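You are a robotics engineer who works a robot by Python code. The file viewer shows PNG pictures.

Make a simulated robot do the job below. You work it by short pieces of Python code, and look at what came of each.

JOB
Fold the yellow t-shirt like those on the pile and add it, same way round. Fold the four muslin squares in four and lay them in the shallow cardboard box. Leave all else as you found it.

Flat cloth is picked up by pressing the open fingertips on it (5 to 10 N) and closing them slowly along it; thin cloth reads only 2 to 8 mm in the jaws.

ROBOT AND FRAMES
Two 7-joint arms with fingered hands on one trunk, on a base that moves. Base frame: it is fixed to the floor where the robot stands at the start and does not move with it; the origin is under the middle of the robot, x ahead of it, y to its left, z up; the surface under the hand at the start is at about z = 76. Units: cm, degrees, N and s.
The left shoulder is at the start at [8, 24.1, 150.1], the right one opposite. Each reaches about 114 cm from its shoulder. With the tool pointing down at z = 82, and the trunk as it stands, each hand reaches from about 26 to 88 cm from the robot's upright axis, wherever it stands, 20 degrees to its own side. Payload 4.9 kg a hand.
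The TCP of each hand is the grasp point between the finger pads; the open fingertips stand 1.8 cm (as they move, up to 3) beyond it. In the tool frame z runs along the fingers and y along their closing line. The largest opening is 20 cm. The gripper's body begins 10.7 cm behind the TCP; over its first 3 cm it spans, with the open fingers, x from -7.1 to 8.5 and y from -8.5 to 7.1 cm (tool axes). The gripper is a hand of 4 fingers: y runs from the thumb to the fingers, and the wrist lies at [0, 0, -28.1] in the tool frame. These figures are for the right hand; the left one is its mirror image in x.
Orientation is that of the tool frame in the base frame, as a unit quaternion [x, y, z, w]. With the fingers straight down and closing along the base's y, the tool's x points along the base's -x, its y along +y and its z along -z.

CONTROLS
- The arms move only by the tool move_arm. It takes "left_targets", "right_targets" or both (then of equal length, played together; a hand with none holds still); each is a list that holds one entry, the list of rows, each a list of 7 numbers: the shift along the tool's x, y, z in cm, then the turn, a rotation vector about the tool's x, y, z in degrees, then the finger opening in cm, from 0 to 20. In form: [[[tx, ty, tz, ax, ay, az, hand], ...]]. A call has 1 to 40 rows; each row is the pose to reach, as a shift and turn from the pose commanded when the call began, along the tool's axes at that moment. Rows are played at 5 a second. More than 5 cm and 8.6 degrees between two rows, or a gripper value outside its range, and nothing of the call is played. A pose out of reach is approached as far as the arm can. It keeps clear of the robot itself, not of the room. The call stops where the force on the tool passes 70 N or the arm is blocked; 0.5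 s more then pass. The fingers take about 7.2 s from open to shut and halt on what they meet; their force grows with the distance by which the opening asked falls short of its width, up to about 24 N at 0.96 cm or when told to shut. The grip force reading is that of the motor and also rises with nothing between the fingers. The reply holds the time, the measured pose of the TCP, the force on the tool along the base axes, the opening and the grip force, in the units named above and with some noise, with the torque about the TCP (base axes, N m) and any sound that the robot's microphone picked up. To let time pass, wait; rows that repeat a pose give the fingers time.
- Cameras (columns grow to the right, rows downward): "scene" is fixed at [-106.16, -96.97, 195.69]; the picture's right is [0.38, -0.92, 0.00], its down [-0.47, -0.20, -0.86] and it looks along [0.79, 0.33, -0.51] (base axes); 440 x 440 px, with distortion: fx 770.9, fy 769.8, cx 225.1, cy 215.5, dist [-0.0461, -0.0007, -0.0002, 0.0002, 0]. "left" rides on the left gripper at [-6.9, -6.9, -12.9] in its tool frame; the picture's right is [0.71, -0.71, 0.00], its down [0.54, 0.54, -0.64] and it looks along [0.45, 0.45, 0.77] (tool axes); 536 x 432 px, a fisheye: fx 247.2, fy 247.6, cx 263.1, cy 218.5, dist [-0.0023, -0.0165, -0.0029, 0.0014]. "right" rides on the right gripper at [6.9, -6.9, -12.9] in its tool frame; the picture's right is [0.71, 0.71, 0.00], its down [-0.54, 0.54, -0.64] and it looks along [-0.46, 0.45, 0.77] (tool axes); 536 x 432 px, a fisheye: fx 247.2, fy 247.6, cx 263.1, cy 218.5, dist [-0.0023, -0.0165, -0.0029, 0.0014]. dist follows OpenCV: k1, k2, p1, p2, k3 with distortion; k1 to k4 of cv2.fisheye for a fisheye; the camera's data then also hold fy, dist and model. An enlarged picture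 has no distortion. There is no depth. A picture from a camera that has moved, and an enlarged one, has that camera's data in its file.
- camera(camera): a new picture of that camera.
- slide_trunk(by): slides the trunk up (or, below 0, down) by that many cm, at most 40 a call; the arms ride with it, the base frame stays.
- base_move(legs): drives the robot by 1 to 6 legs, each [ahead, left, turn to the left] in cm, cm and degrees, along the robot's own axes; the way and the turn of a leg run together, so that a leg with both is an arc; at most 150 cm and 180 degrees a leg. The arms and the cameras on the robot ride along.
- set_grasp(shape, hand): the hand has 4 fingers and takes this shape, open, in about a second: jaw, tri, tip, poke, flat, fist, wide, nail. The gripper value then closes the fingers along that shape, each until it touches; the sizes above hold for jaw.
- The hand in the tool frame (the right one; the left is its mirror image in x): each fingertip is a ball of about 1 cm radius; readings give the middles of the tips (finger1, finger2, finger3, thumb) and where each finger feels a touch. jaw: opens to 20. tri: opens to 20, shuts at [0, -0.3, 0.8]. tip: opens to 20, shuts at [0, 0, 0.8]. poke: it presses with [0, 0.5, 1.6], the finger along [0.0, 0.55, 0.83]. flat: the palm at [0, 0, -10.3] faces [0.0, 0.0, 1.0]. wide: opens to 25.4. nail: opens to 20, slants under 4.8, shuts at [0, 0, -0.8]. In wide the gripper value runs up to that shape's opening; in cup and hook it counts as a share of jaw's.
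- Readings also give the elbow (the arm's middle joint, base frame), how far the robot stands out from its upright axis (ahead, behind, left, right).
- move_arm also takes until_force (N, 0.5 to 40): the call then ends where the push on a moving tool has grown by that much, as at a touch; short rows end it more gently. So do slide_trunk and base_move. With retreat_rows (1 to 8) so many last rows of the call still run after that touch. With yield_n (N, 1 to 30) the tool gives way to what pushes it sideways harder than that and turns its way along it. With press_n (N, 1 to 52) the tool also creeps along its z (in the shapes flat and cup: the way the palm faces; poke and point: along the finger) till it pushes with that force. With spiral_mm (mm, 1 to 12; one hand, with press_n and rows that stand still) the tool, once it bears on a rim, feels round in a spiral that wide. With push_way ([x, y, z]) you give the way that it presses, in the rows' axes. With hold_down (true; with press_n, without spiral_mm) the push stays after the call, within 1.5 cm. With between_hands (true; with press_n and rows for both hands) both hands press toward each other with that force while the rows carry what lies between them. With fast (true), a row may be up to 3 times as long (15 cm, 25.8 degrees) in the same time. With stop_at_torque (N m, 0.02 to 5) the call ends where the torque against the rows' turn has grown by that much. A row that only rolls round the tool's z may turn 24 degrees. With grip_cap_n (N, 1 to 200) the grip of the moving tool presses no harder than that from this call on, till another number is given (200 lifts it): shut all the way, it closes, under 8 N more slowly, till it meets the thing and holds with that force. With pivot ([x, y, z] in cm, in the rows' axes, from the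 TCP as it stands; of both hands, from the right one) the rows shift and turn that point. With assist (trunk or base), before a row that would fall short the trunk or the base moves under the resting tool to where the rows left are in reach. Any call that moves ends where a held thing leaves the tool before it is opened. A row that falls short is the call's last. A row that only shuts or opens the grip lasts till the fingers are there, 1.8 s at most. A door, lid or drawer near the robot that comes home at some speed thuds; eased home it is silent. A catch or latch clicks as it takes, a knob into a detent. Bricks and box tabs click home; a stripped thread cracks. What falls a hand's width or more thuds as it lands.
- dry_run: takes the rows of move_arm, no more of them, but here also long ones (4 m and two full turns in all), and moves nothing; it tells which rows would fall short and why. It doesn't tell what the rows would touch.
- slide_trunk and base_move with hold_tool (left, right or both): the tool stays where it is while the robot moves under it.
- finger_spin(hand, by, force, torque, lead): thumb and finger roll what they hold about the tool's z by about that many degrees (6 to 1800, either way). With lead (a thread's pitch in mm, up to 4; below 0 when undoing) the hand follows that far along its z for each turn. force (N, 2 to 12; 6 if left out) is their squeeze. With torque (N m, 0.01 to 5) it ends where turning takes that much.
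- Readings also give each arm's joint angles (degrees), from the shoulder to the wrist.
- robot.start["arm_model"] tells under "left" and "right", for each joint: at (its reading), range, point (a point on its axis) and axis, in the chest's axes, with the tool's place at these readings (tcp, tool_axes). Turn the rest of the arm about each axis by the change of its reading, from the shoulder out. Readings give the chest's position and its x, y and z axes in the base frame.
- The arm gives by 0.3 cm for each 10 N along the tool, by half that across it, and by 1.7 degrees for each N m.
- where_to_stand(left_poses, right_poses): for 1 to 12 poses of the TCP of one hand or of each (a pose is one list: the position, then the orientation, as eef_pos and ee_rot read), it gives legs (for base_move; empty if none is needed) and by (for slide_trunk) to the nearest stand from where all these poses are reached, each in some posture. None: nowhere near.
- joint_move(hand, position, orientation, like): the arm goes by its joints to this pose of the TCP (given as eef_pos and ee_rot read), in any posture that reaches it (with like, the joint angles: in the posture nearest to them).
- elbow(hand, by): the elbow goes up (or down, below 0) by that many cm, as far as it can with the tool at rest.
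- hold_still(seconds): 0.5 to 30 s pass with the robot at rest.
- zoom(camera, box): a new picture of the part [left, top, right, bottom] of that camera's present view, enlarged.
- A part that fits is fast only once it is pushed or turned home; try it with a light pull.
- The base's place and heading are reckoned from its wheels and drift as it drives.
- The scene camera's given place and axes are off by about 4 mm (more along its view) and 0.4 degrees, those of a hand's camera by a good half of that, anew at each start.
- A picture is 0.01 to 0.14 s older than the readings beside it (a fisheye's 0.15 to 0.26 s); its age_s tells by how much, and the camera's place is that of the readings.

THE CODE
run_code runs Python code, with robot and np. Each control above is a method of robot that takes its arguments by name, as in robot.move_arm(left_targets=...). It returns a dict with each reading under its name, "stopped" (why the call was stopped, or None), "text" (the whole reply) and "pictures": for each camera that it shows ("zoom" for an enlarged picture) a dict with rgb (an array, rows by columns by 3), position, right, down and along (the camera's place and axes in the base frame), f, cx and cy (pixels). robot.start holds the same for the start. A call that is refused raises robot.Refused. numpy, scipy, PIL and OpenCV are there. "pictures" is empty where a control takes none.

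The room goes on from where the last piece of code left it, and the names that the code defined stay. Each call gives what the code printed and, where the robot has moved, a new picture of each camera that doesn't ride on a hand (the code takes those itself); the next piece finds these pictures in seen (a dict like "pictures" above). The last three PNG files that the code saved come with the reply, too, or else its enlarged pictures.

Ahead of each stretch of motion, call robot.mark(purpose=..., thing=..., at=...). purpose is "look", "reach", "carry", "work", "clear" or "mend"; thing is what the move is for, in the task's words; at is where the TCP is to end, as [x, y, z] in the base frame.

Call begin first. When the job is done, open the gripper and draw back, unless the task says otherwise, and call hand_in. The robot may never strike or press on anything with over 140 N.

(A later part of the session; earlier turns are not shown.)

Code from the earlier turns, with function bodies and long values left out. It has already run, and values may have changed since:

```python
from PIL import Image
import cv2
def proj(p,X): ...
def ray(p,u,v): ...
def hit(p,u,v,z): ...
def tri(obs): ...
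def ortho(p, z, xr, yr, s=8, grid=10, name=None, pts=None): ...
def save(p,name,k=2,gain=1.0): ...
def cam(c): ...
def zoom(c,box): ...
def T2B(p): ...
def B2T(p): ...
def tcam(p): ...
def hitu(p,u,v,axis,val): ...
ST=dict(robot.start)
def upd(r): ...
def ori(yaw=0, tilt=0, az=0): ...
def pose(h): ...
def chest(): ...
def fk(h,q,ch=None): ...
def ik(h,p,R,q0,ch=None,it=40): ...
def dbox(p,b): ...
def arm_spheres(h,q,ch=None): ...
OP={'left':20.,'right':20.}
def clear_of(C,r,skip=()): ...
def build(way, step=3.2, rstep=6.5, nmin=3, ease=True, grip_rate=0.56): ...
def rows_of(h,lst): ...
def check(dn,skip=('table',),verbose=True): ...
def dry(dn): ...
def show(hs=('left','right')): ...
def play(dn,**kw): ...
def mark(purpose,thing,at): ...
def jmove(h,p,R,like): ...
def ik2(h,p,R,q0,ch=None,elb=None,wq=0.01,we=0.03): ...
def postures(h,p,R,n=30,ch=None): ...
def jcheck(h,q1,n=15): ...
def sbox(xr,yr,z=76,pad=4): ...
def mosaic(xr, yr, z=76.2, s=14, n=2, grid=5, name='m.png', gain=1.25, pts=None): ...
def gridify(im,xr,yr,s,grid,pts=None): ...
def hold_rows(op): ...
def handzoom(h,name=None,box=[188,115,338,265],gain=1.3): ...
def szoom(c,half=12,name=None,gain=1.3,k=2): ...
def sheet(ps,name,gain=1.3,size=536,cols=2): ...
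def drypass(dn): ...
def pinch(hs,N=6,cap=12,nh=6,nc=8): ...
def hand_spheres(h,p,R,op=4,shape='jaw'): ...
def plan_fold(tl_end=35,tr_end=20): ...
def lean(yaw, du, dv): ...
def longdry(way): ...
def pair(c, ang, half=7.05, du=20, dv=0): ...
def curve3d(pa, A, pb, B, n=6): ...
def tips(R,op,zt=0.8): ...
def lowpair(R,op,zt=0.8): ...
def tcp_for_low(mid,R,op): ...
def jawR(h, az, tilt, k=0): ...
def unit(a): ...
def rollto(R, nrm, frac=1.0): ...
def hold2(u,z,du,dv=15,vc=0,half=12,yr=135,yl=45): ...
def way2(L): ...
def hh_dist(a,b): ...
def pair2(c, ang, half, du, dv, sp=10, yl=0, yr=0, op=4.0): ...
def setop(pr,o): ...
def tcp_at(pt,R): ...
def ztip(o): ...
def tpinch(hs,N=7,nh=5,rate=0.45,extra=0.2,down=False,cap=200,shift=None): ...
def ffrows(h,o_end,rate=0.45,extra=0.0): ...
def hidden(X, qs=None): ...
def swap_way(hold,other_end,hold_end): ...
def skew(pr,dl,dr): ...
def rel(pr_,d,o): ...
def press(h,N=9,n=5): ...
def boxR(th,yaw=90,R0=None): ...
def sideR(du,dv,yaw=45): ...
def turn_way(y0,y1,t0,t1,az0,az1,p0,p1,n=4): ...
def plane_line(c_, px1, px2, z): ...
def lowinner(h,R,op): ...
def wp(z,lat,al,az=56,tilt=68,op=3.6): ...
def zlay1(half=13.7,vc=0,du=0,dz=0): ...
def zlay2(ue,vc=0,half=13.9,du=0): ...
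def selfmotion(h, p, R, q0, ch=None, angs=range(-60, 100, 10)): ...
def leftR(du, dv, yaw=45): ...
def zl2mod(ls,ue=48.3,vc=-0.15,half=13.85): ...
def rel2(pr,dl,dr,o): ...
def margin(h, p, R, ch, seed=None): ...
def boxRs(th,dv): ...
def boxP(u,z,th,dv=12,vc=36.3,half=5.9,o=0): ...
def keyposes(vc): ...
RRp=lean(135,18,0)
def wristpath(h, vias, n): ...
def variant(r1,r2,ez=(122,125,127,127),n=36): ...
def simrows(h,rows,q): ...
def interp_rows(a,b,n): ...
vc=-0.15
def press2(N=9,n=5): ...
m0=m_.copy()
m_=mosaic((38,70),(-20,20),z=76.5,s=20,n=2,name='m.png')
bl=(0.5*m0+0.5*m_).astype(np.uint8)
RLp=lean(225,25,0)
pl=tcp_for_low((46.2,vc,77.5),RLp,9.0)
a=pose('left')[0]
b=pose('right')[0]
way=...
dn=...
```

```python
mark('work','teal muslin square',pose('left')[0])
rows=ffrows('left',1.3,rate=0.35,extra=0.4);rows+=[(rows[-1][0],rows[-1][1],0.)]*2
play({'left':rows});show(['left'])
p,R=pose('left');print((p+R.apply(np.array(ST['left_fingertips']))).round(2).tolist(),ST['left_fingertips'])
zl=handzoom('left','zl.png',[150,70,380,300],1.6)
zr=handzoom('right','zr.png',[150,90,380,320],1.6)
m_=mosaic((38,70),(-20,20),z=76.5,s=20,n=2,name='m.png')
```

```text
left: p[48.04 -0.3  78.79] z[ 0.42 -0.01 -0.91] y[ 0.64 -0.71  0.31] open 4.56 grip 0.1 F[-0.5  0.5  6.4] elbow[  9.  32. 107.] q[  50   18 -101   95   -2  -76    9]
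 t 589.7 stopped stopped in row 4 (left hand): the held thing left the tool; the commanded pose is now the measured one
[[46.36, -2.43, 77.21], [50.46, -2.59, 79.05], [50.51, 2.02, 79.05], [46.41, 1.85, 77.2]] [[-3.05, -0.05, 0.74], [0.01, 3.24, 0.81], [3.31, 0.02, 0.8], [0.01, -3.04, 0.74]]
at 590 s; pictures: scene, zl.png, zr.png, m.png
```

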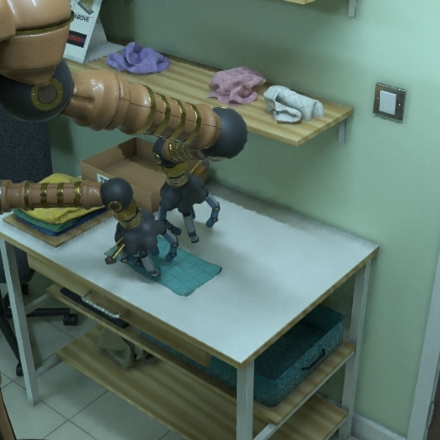

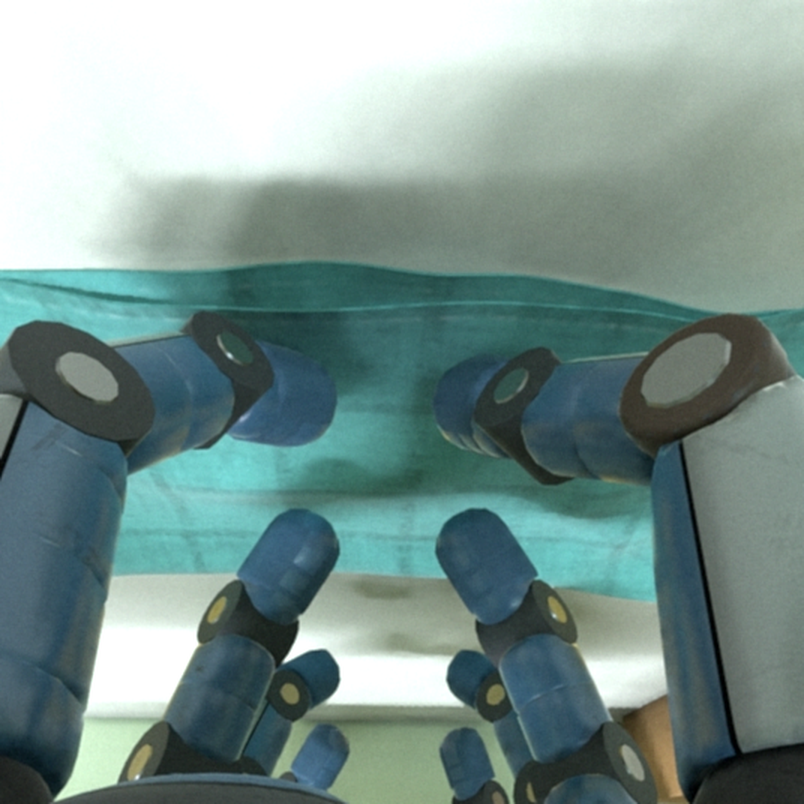

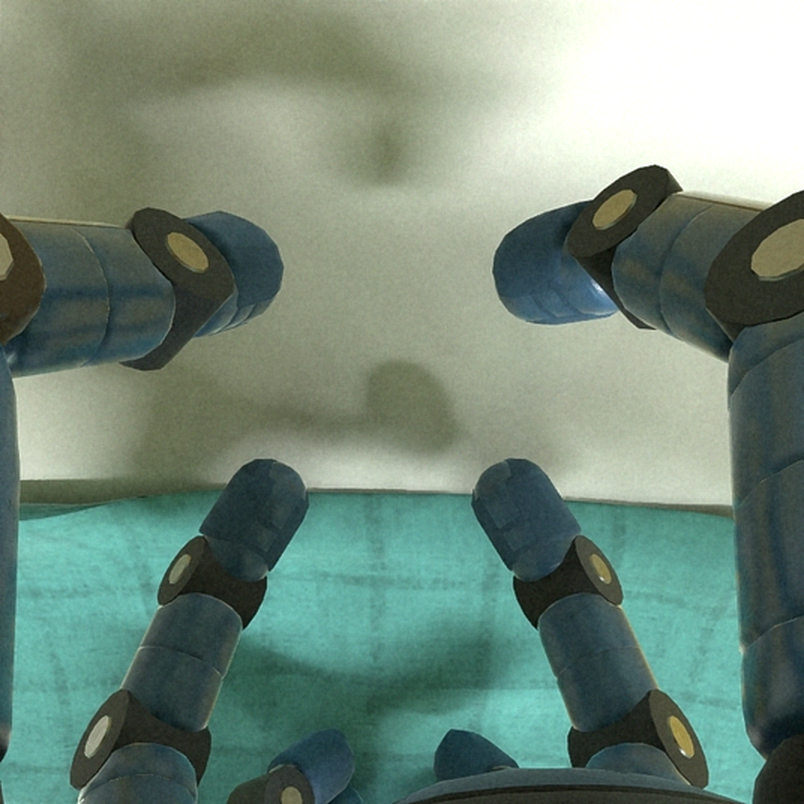

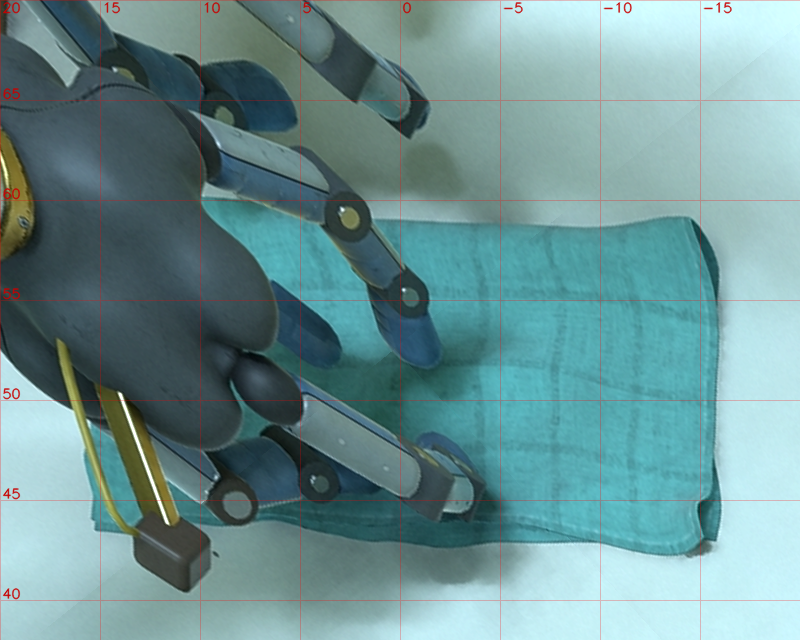

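```python
print('mid L',[hit(zl,a/1.5,b/1.5,76.6).round(2) for a,b in [(420,330),(417,400),(410,480),(403,545)]],'hem',[hit(zl,a/1.5,b/1.5,76.7).round(2) for a,b in [(200,305),(420,305),(640,308)]])
print('mid R',[hit(zr,a/1.5,b/1.5,76.9).round(2) for a,b in [(378,520),(378,620)]],'crease',[hit(zr,a/1.5,b/1.5,76.8).round(2) for a,b in [(180,492),(380,490),(600,502)]])
OP['left']=4.56
for op in (11,13,15):
    RLp=lean(225-2,24,0);pl=tcp_for_low((46.5,-0.1,77.5),RLp,op)
    print(op,pl.round(1),[hh_dist((pl,RLp,op),(np.array(x),RRp,7)) for x in [pose('right')[0],(66,-0.2,83),(64,-8,84),(66,-3,84)]])
```

```text
mid L [array([44.7 ,  0.18, 76.6 ]), array([47.1 ,  0.19, 76.6 ]), array([50.97,  0.09, 76.6 ]), array([ 5.559e+01, -7.000e-02,  7.660e+01])] hem [array([43.9 , -4.13, 76.7 ]), array([43.88,  0.15, 76.7 ]), array([43.95,  4.45, 76.7 ])]
mid R [array([58.54,  0.26, 76.9 ]), array([54.72,  0.28, 76.9 ])] crease [array([59.47,  6.53, 76.8 ]), array([59.55,  0.19, 76.8 ]), array([59.13, -6.84, 76.8 ])]
11 [50.4 -0.3 80.1] [1.2, 3.6, 2.9, 4.5]
13 [51.  -0.3 80.4] [0.0, 2.4, 2.3, 3.5]
15 [51.7 -0.3 80.7] [-0.9, 1.3, 1.9, 2.2]
at 590 s; pictures: none, as the robot has not moved
```

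```python
RLp=lean(225,23,0);pl=tcp_for_low((46.5,0.15,77.5),RLp,13.0)
a=pose('left')[0];b=pose('right')[0]
way={'left':[(a+[0,0,1.3],None,5.0),(pl+[0,0,1.0],RLp,12.8),(pl,RLp,13.0)],'right':[(b+[0.5,0,0.3],None,7.0),((66,0,83),RRp,7.0),(None,None,7.0)]}
dn=build(way,step=1.5);check(dn)
if drypass(dn):
    mark('mend','teal muslin square',pl)
    play(dn);press('left',10)
    mark('work','teal muslin square',tcp_for_low((46.5,0.15,77.2),RLp,1))
    rows=ffrows('left',1.3,rate=0.48,extra=0.4);rows+=[(rows[-1][0],rows[-1][1],0.)]*2
    play({'left':rows});show()
    p,R=pose('left');print((p+R.apply(np.array(ST['left_fingertips']))).round(2).tolist(),ST['left_fingertips'])
    zl=handzoom('left','zl.png',[150,70,380,300],1.6)
    zr=handzoom('right','zr.png',[150,110,380,340],1.6)
    zs=szoom((53,0,79),18,'s.png',1.1)
```

```text
check left hand (18.1, 'boxR', 17) arm (24.2, 'pile', 17) ikerr 0 q [ 39.  21. -89.  92.   3. -78.   8.]
 check right hand (8.3, 'shelf', 15) arm (8.5, 'shelf', 16) ikerr 0 q [  16.   65. -111.   69.   52.  -56. -152.]
 rows 18 hand-hand (2.4, 15)
 left: p[51.    0.26 79.97] z[ 0.38  0.   -0.92] y[ 0.65 -0.71  0.27] open 12.9 grip 0.0 F[-0.9  2.2  9. ] elbow[ 12.  31. 108.] q[ 40  21 -90  93   3 -78   7]
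 t 595.0 stopped None
  tips [[46.54, -5.07, 77.21], [56.23, -4.98, 81.24], [56.26, 5.57, 81.21], [46.41, 5.52, 77.28]]
 left: p[47.28  0.26 77.84] z[ 0.39  0.   -0.92] y[ 0.65 -0.71  0.28] open 2.58 grip 24.0 F[-0.5  2.2  5.8] elbow[  9.  31. 107.] q[  51   17 -101   94   -2  -77    8]
 right: p[ 6.599e+01 -1.000e-02  8.299e+01] z[ 0.31 -0.   -0.95] y[-0.67 -0.71 -0.22] open 6.93 grip 0.0 F[-0.2 -2.6  1.2] elbow[ 37. -31. 130.] q[  16   65 -111   70   52  -57 -152]
 t 601.0 stopped None
[[46.79, -0.7, 77.35], [47.99, -0.44, 78.01], [47.64, 0.91, 77.94], [46.55, 1.17, 77.31]] [[-1.13, 0.23, 0.26], [0.02, 1.01, 0.12], [0.72, -0.2, 0.05], [0.02, -1.26, 0.21]]
at 601 s; pictures: scene, zl.png, zr.png, s.png
```

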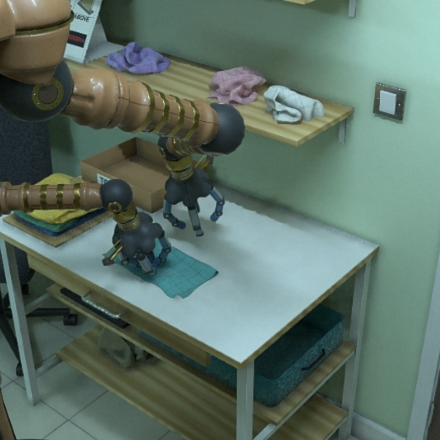

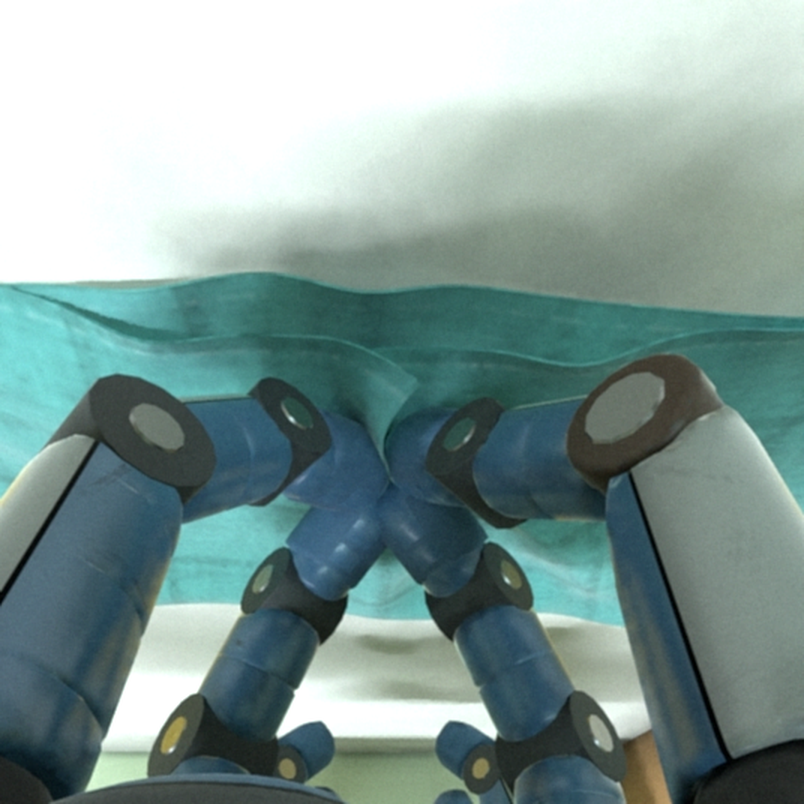

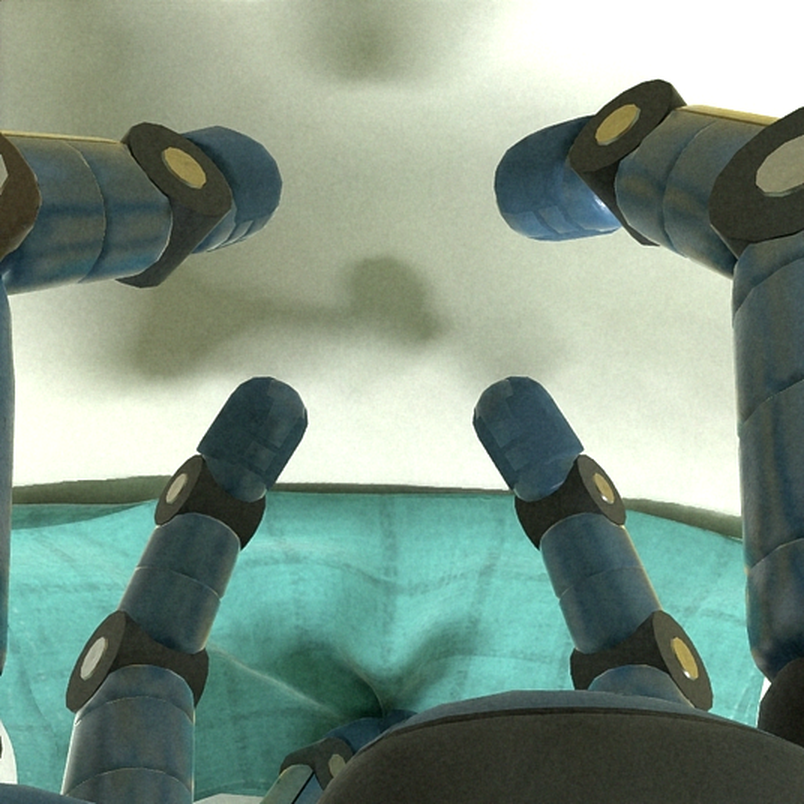

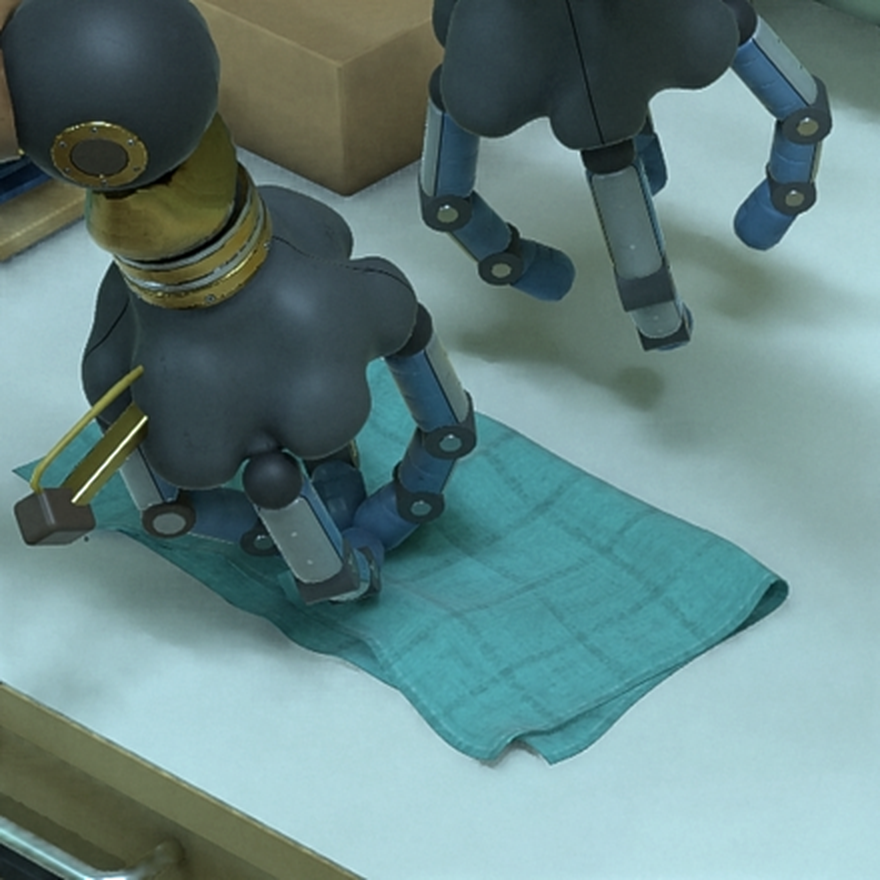

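```python
OP['left']=2.6
p,R=pose('left');mid=p+lowpair(R,1.0,0.3)
w1=[(tcp_for_low(mid+[0,0,0.15],R,3.6),R,3.6),(tcp_for_low(mid+[0,0,0.5],R,5.0),R,5.0)]
RLw=jawR('left',-55,55);RRw=ori(45,22,-90)
way={'left':w1+[((45,2,86),lean(200,28,-5),5.5),((40,5,96),lean(140,32,-25),5.5),((37,6,103),RLw,5.5)],
     'right':[(None,None,None),(None,None,None),((65,-1,86),lean(115,14,-4),6.5),((61.5,-2,91),lean(80,7,-13),6.0),((58.5,-2,94),RRw,5.5)]}
dn=build(way,step=3,rstep=7);check(dn)
if drypass(dn):
    mark('clear','teal muslin square',(37,6,103))
    play(dn);show()
    m_=mosaic((36,68),(-20,20),z=76.5,s=20,n=2,name='m.png')
    pL=tcam(cam('left'));save(pL,'l.png',1.6)
    pR=tcam(cam('right'));save(pR,'r.png',1.6)
```

```text
check left hand (18.7, 'pile', 15) arm (24.0, 'table', 0) ikerr 0 q [  60.   81. -141.  136.  -21.  -33.  -53.]
 check right hand (5.9, 'shelf', 17) arm (7.1, 'shelf', 8) ikerr 0 q [ 10.  64. -94.  71.  57. -98. -70.]
 rows 27 hand-hand (6.6, 4)
 left: p[ 37.03   5.98 102.77] z[ 0.47 -0.67 -0.57] y[-0.81 -0.08 -0.58] open 5.31 grip 0.1 F[-1.7  3.   0.2] elbow[ 22.  61. 140.] q[  59   81 -142  136  -24  -33  -50]
 right: p[58.52 -1.87 94.01] z[-0.   -0.37 -0.93] y[-0.7   0.66 -0.26] open 5.49 grip 0.0 F[-0.8 -1.5  1.2] elbow[ 38. -27. 130.] q[ 10  64 -94  72  57 -99 -69]
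 t 607.6 stopped None
at 608 s; pictures: scene, m.png, l.png, r.png
```

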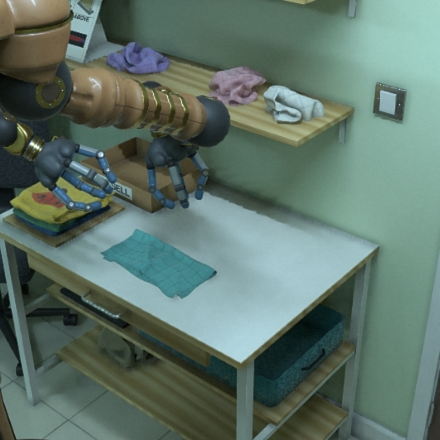

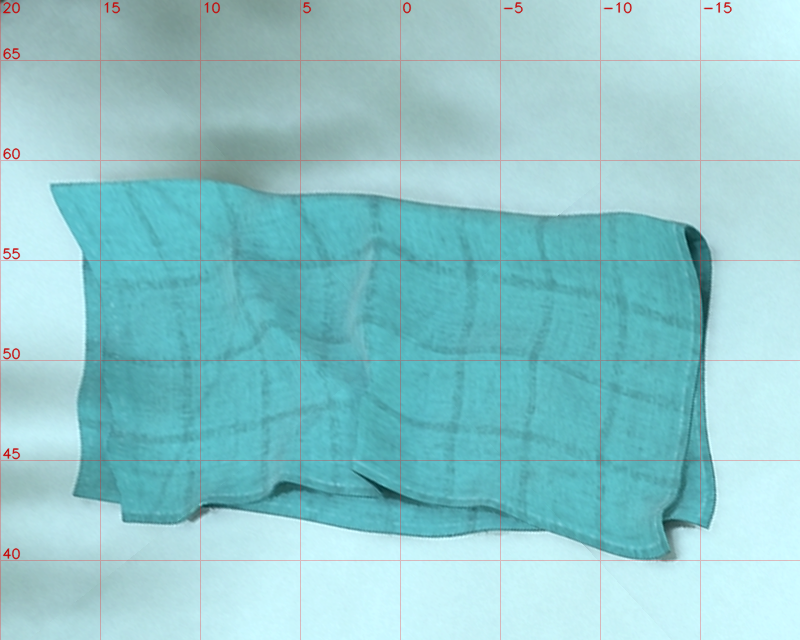

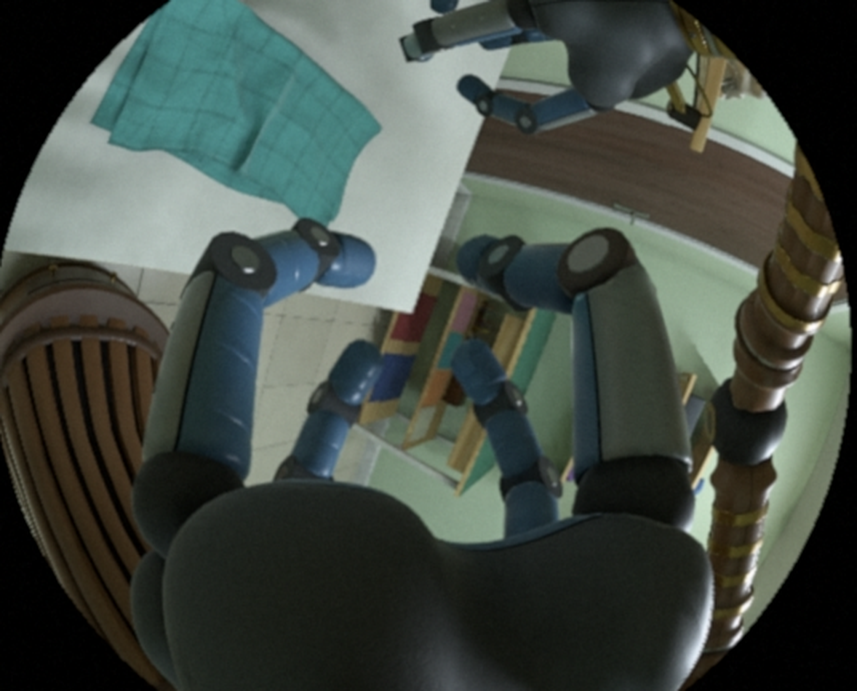

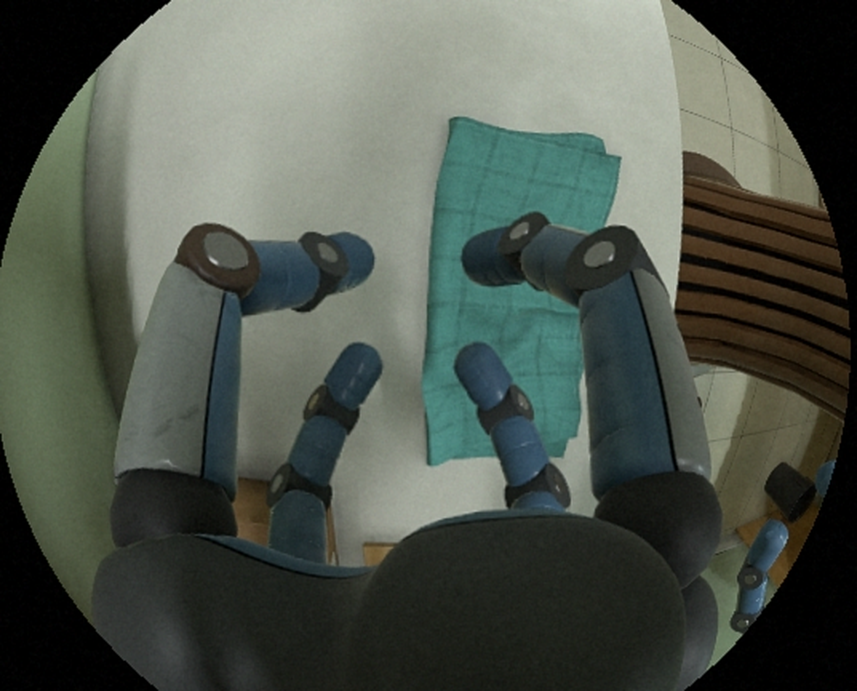

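```python
pR0=pR;pL0=pL
zr0=tcam(zoom('right',[220,40,450,300]));save(zr0,'zr0.png',1.5,1.3)
mark('reach','teal muslin square',(58.5,13,87))
r=upd(robot.base_move(legs=[[0,15,0]]));print(r['stopped'],ST['robot x, y, heading'])
r=upd(robot.slide_trunk(by=-7));print(r['stopped']);show();print(chest()[0])
pR=tcam(cam('right'));save(pR,'r.png',1.6)
pL=tcam(cam('left'));save(pL,'l.png',1.6)
```

```text
None [-5.37, 17.75, -16.0]
None
 left: p[36.92 21.22 95.84] z[ 0.47 -0.67 -0.57] y[-0.81 -0.08 -0.58] open 5.31 grip 0.1 F[-3.   2.1  0. ] elbow[ 22.  76. 133.] q[  59   81 -143  136  -23  -34  -50]
 right: p[58.4  13.36 87.08] z[ 0.   -0.37 -0.93] y[-0.7   0.66 -0.26] open 5.49 grip 0.0 F[-0.8 -1.6  1.9] elbow[ 38. -11. 123.] q[ 10  64 -94  72  57 -99 -69]
 t 611.1 stopped None
[ -9.6856075   15.55687653 143.02      ]
at 611 s; pictures: scene, zr0.png, r.png, l.png
```

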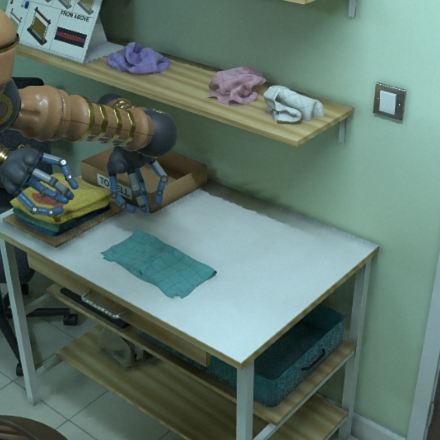

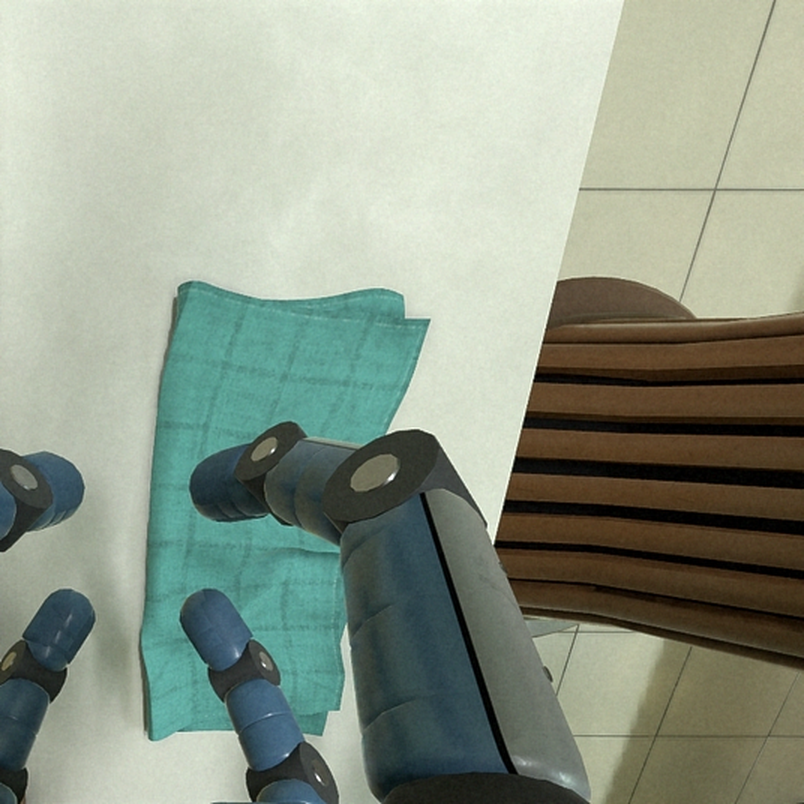

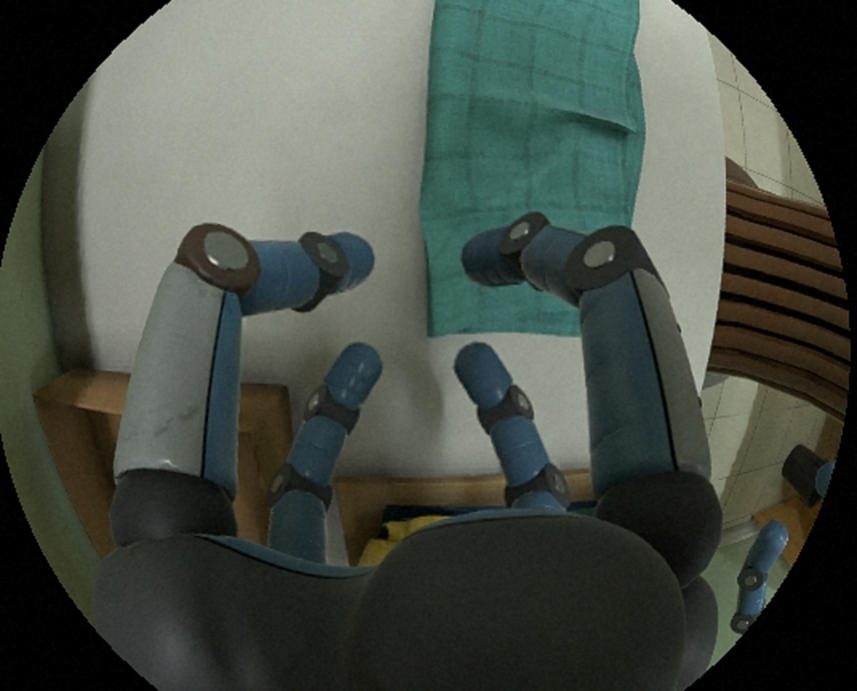

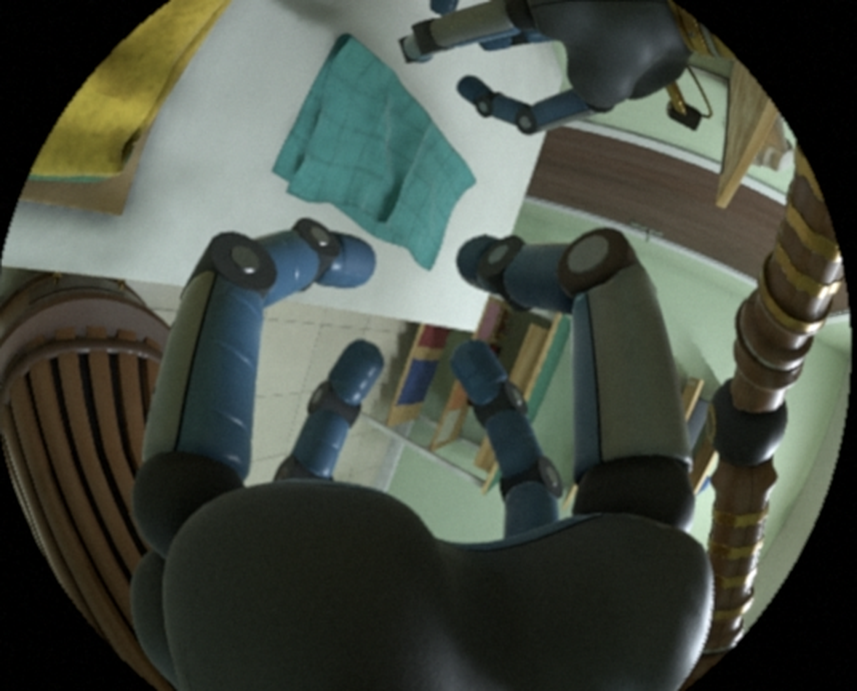

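```python
for nm,a,b,z in [('hem corner',(91,123),(273,172),76.2),('top corner',(109,142),(287,192),76.5),('table corner',(415,312),(475,330),76)]:
    print(nm,hit(pL0,a[0]/1.6,a[1]/1.6,z).round(2),hit(pL,b[0]/1.6,b[1]/1.6,z).round(2))
zr=handzoom('right','zr.png',[210,130,340,260],1.4)
zl=handzoom('left','zl.png',[160,10,290,140],1.4)
zs=szoom((55,13,77),8,'s.png',1.1)
```

```text
hem corner [43.56 16.14 76.2 ] [43.47 16.62 76.2 ]
top corner [42.48 13.91 76.5 ] [42.34 14.73 76.5 ]
table corner [ 33.   -42.09  76.  ] [ 32.96 -39.74  76.  ]
at 611 s; pictures: zr.png, zl.png, s.png
```

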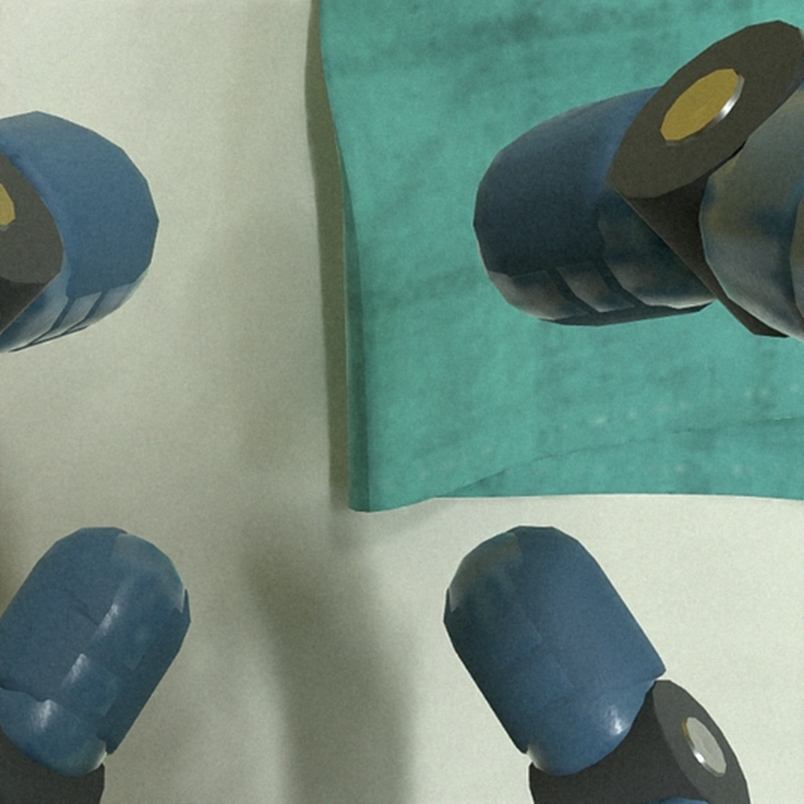

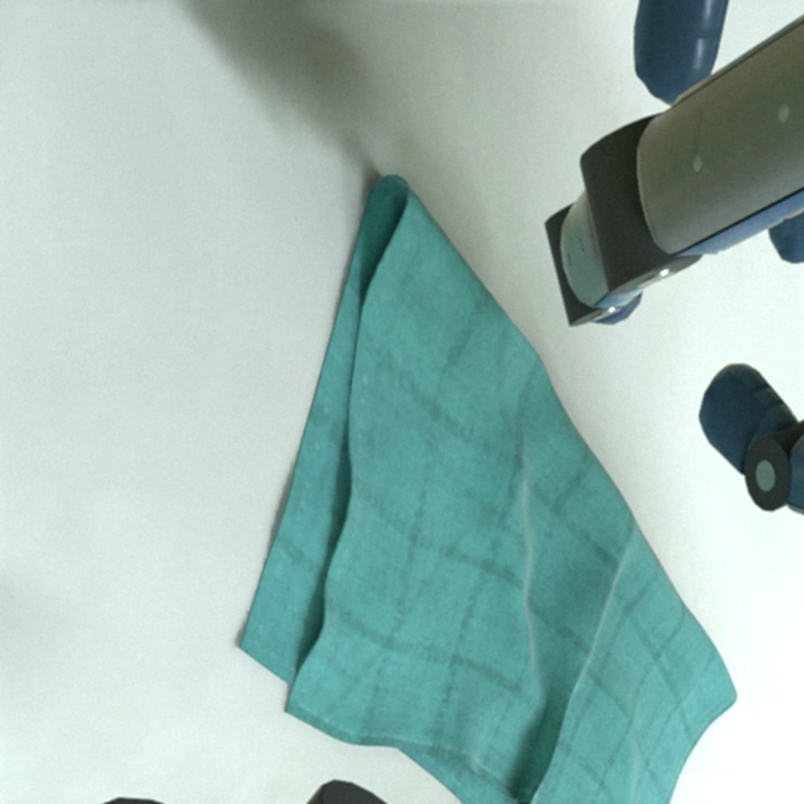

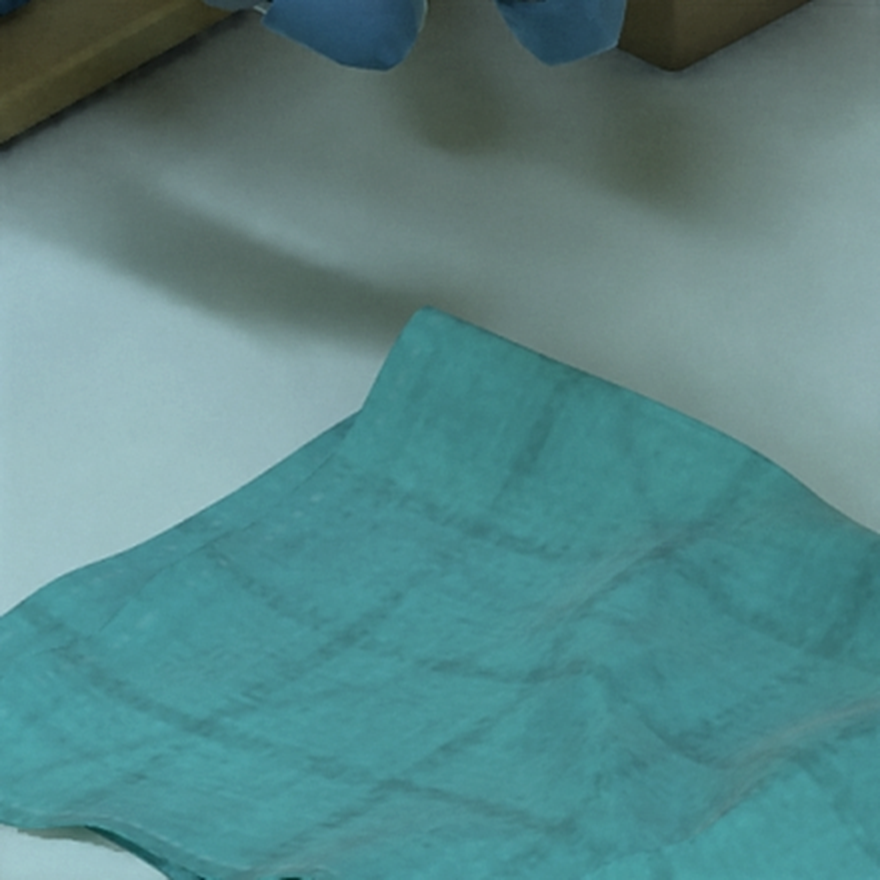

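```python
print('M1 hands',tri([(zr,360/1.5,511/1.5),(zl,393/1.5,176/1.5)]),'with scene',tri([(zr,360/1.5,511/1.5),(zs,426/2,307/2)]),tri([(zl,393/1.5,176/1.5),(zs,426/2,307/2)]))
print('crease further in',tri([(zr,338/1.5,135/1.5),(zl,538/1.5,355/1.5)]))
print('bottom corner',hit(zl,239/1.5,647/1.5,76.2).round(2),'top corner',hit(zl,285/1.5,712/1.5,76.5).round(2))
zs2=szoom((58,13,88),8,'s.png',1.3)
p,R=pose('right');T=p+R.apply(np.array(ST['right_fingertips']));uv=proj(zs2,T)*2
im=np.array(Image.open('s.png'))
for a in uv: cv2.circle(im,(int(a[0]),int(a[1])),55,(255,0,0),1)
Image.fromarray(im).save('s.png')
```

```text
M1 hands (array([57.58, 16.51, 77.13]), [0.15, 0.15]) with scene (array([57.76, 16.48, 77.36]), [0.08, 0.08]) (array([57.61, 16.41, 77.25]), [0.2, 0.2])
crease further in (array([57.82,  9.62, 77.71]), [0.34, 0.34])
bottom corner [43.49 16.81 76.2 ] top corner [42.25 14.78 76.5 ]
at 611 s; pictures: s.png
```

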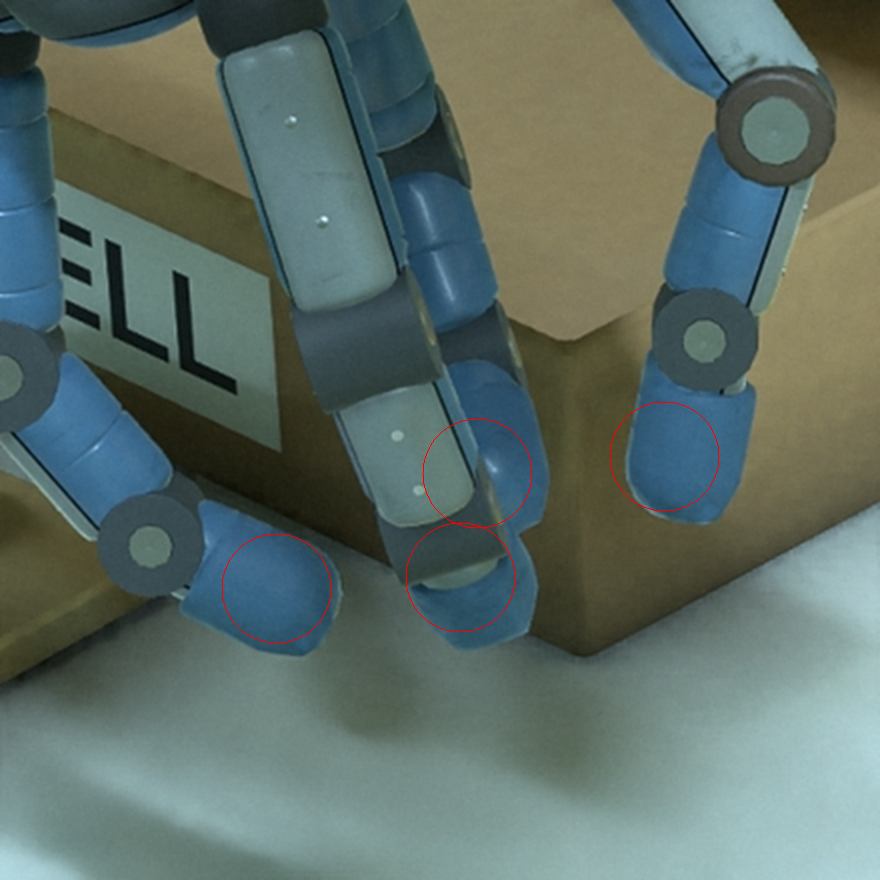

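```python
RRc=ori(45,29,-90);pc=tcp_for_low((56.6,14.7,77.45),RRc,6.2)
dn=build({'right':[(pc+[0,0.3,3],RRc,6.2),(pc,RRc,6.2)]},step=2.2);check(dn)
if drypass(dn):
    mark('reach','teal muslin square',pc)
    play(dn);press('right',6,4)
    zr=handzoom('right','zr.png',[170,90,360,280],1.5)
    zl=handzoom('left','zl.png',[170,10,280,120],1.4)
```

```text
check right hand (6.2, 'boxR', 3) arm (7.5, 'shelf', 0) ikerr 0 q [  4.  60. -98.  61.  54. -96. -69.]
 rows 6 hand-hand (8.6, 5)
 right: p[56.68 12.63 79.22] z[-0.   -0.49 -0.87] y[-0.71  0.62 -0.34] open 6.03 grip 0.1 F[-2.8 -1.6  5. ] elbow[ 36.  -7. 120.] q[  3  59 -97  60  53 -96 -70]
 t 614.1 stopped None
  tips [[53.83, 9.74, 79.85], [53.89, 14.59, 77.25], [59.49, 14.77, 77.1], [59.49, 9.75, 79.94]]
at 614 s; pictures: scene, zr.png, zl.png
```

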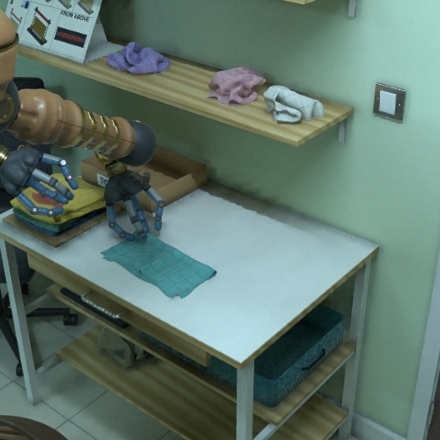

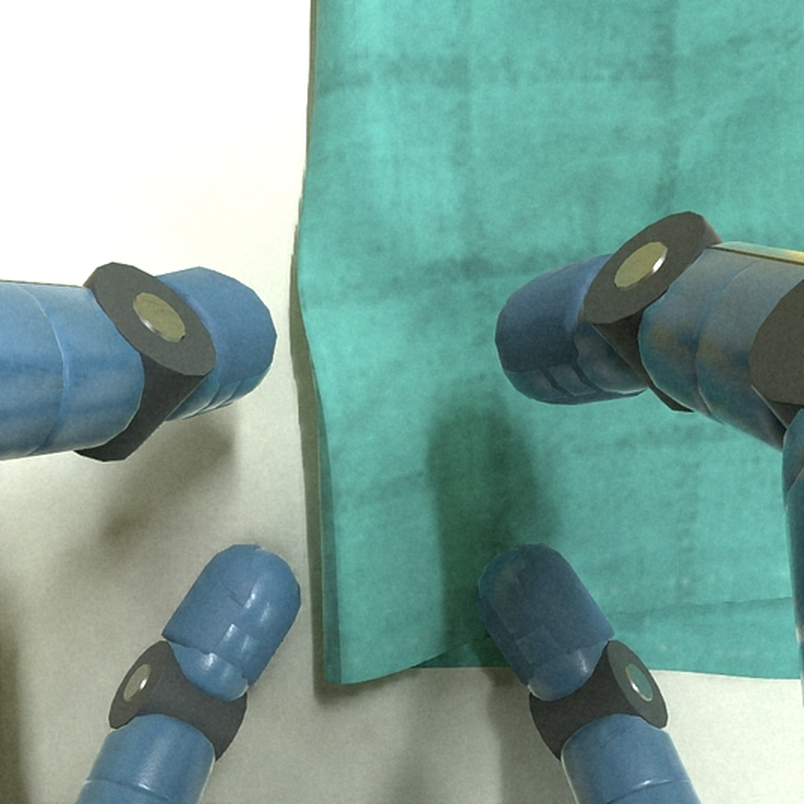

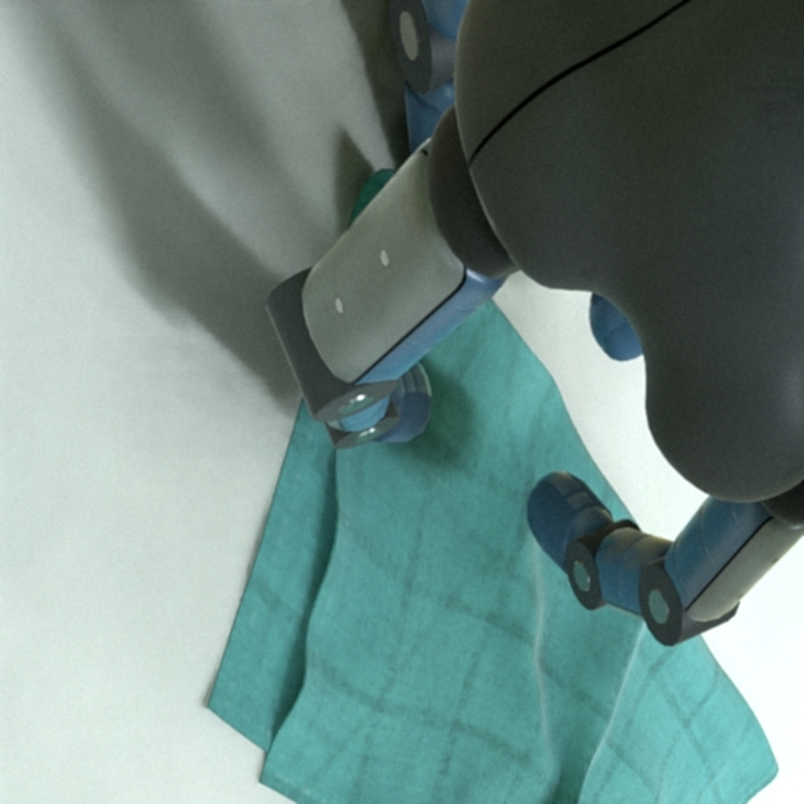

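```python
rows=ffrows('right',1.3,rate=0.45,extra=0.35);rows+=[(rows[-1][0],rows[-1][1],0.)]*2
play({'right':rows});show(['right']);print(ST['right_fingertips'])
zr=handzoom('right','zr.png',[170,90,360,280],1.5)
zl=handzoom('left','zl.png',[170,10,280,120],1.4)
zs=szoom((54,12,78),10,'s.png',1.2)
```

```text
right: p[56.65 14.09 77.89] z[-0.   -0.49 -0.87] y[-0.71  0.62 -0.34] open 1.98 grip 10.3 F[-1.1 -1.9  2.1] elbow[ 36.  -4. 119.] q[  0  58 -96  56  52 -95 -70]
 t 617.5 stopped None
[[0.96, -0.05, 0.36], [0.03, 1.26, 0.27], [-1.19, -0.11, 0.42], [-0.03, -1.22, 0.38]]
at 617 s; pictures: scene, zr.png, zl.png, s.png
```

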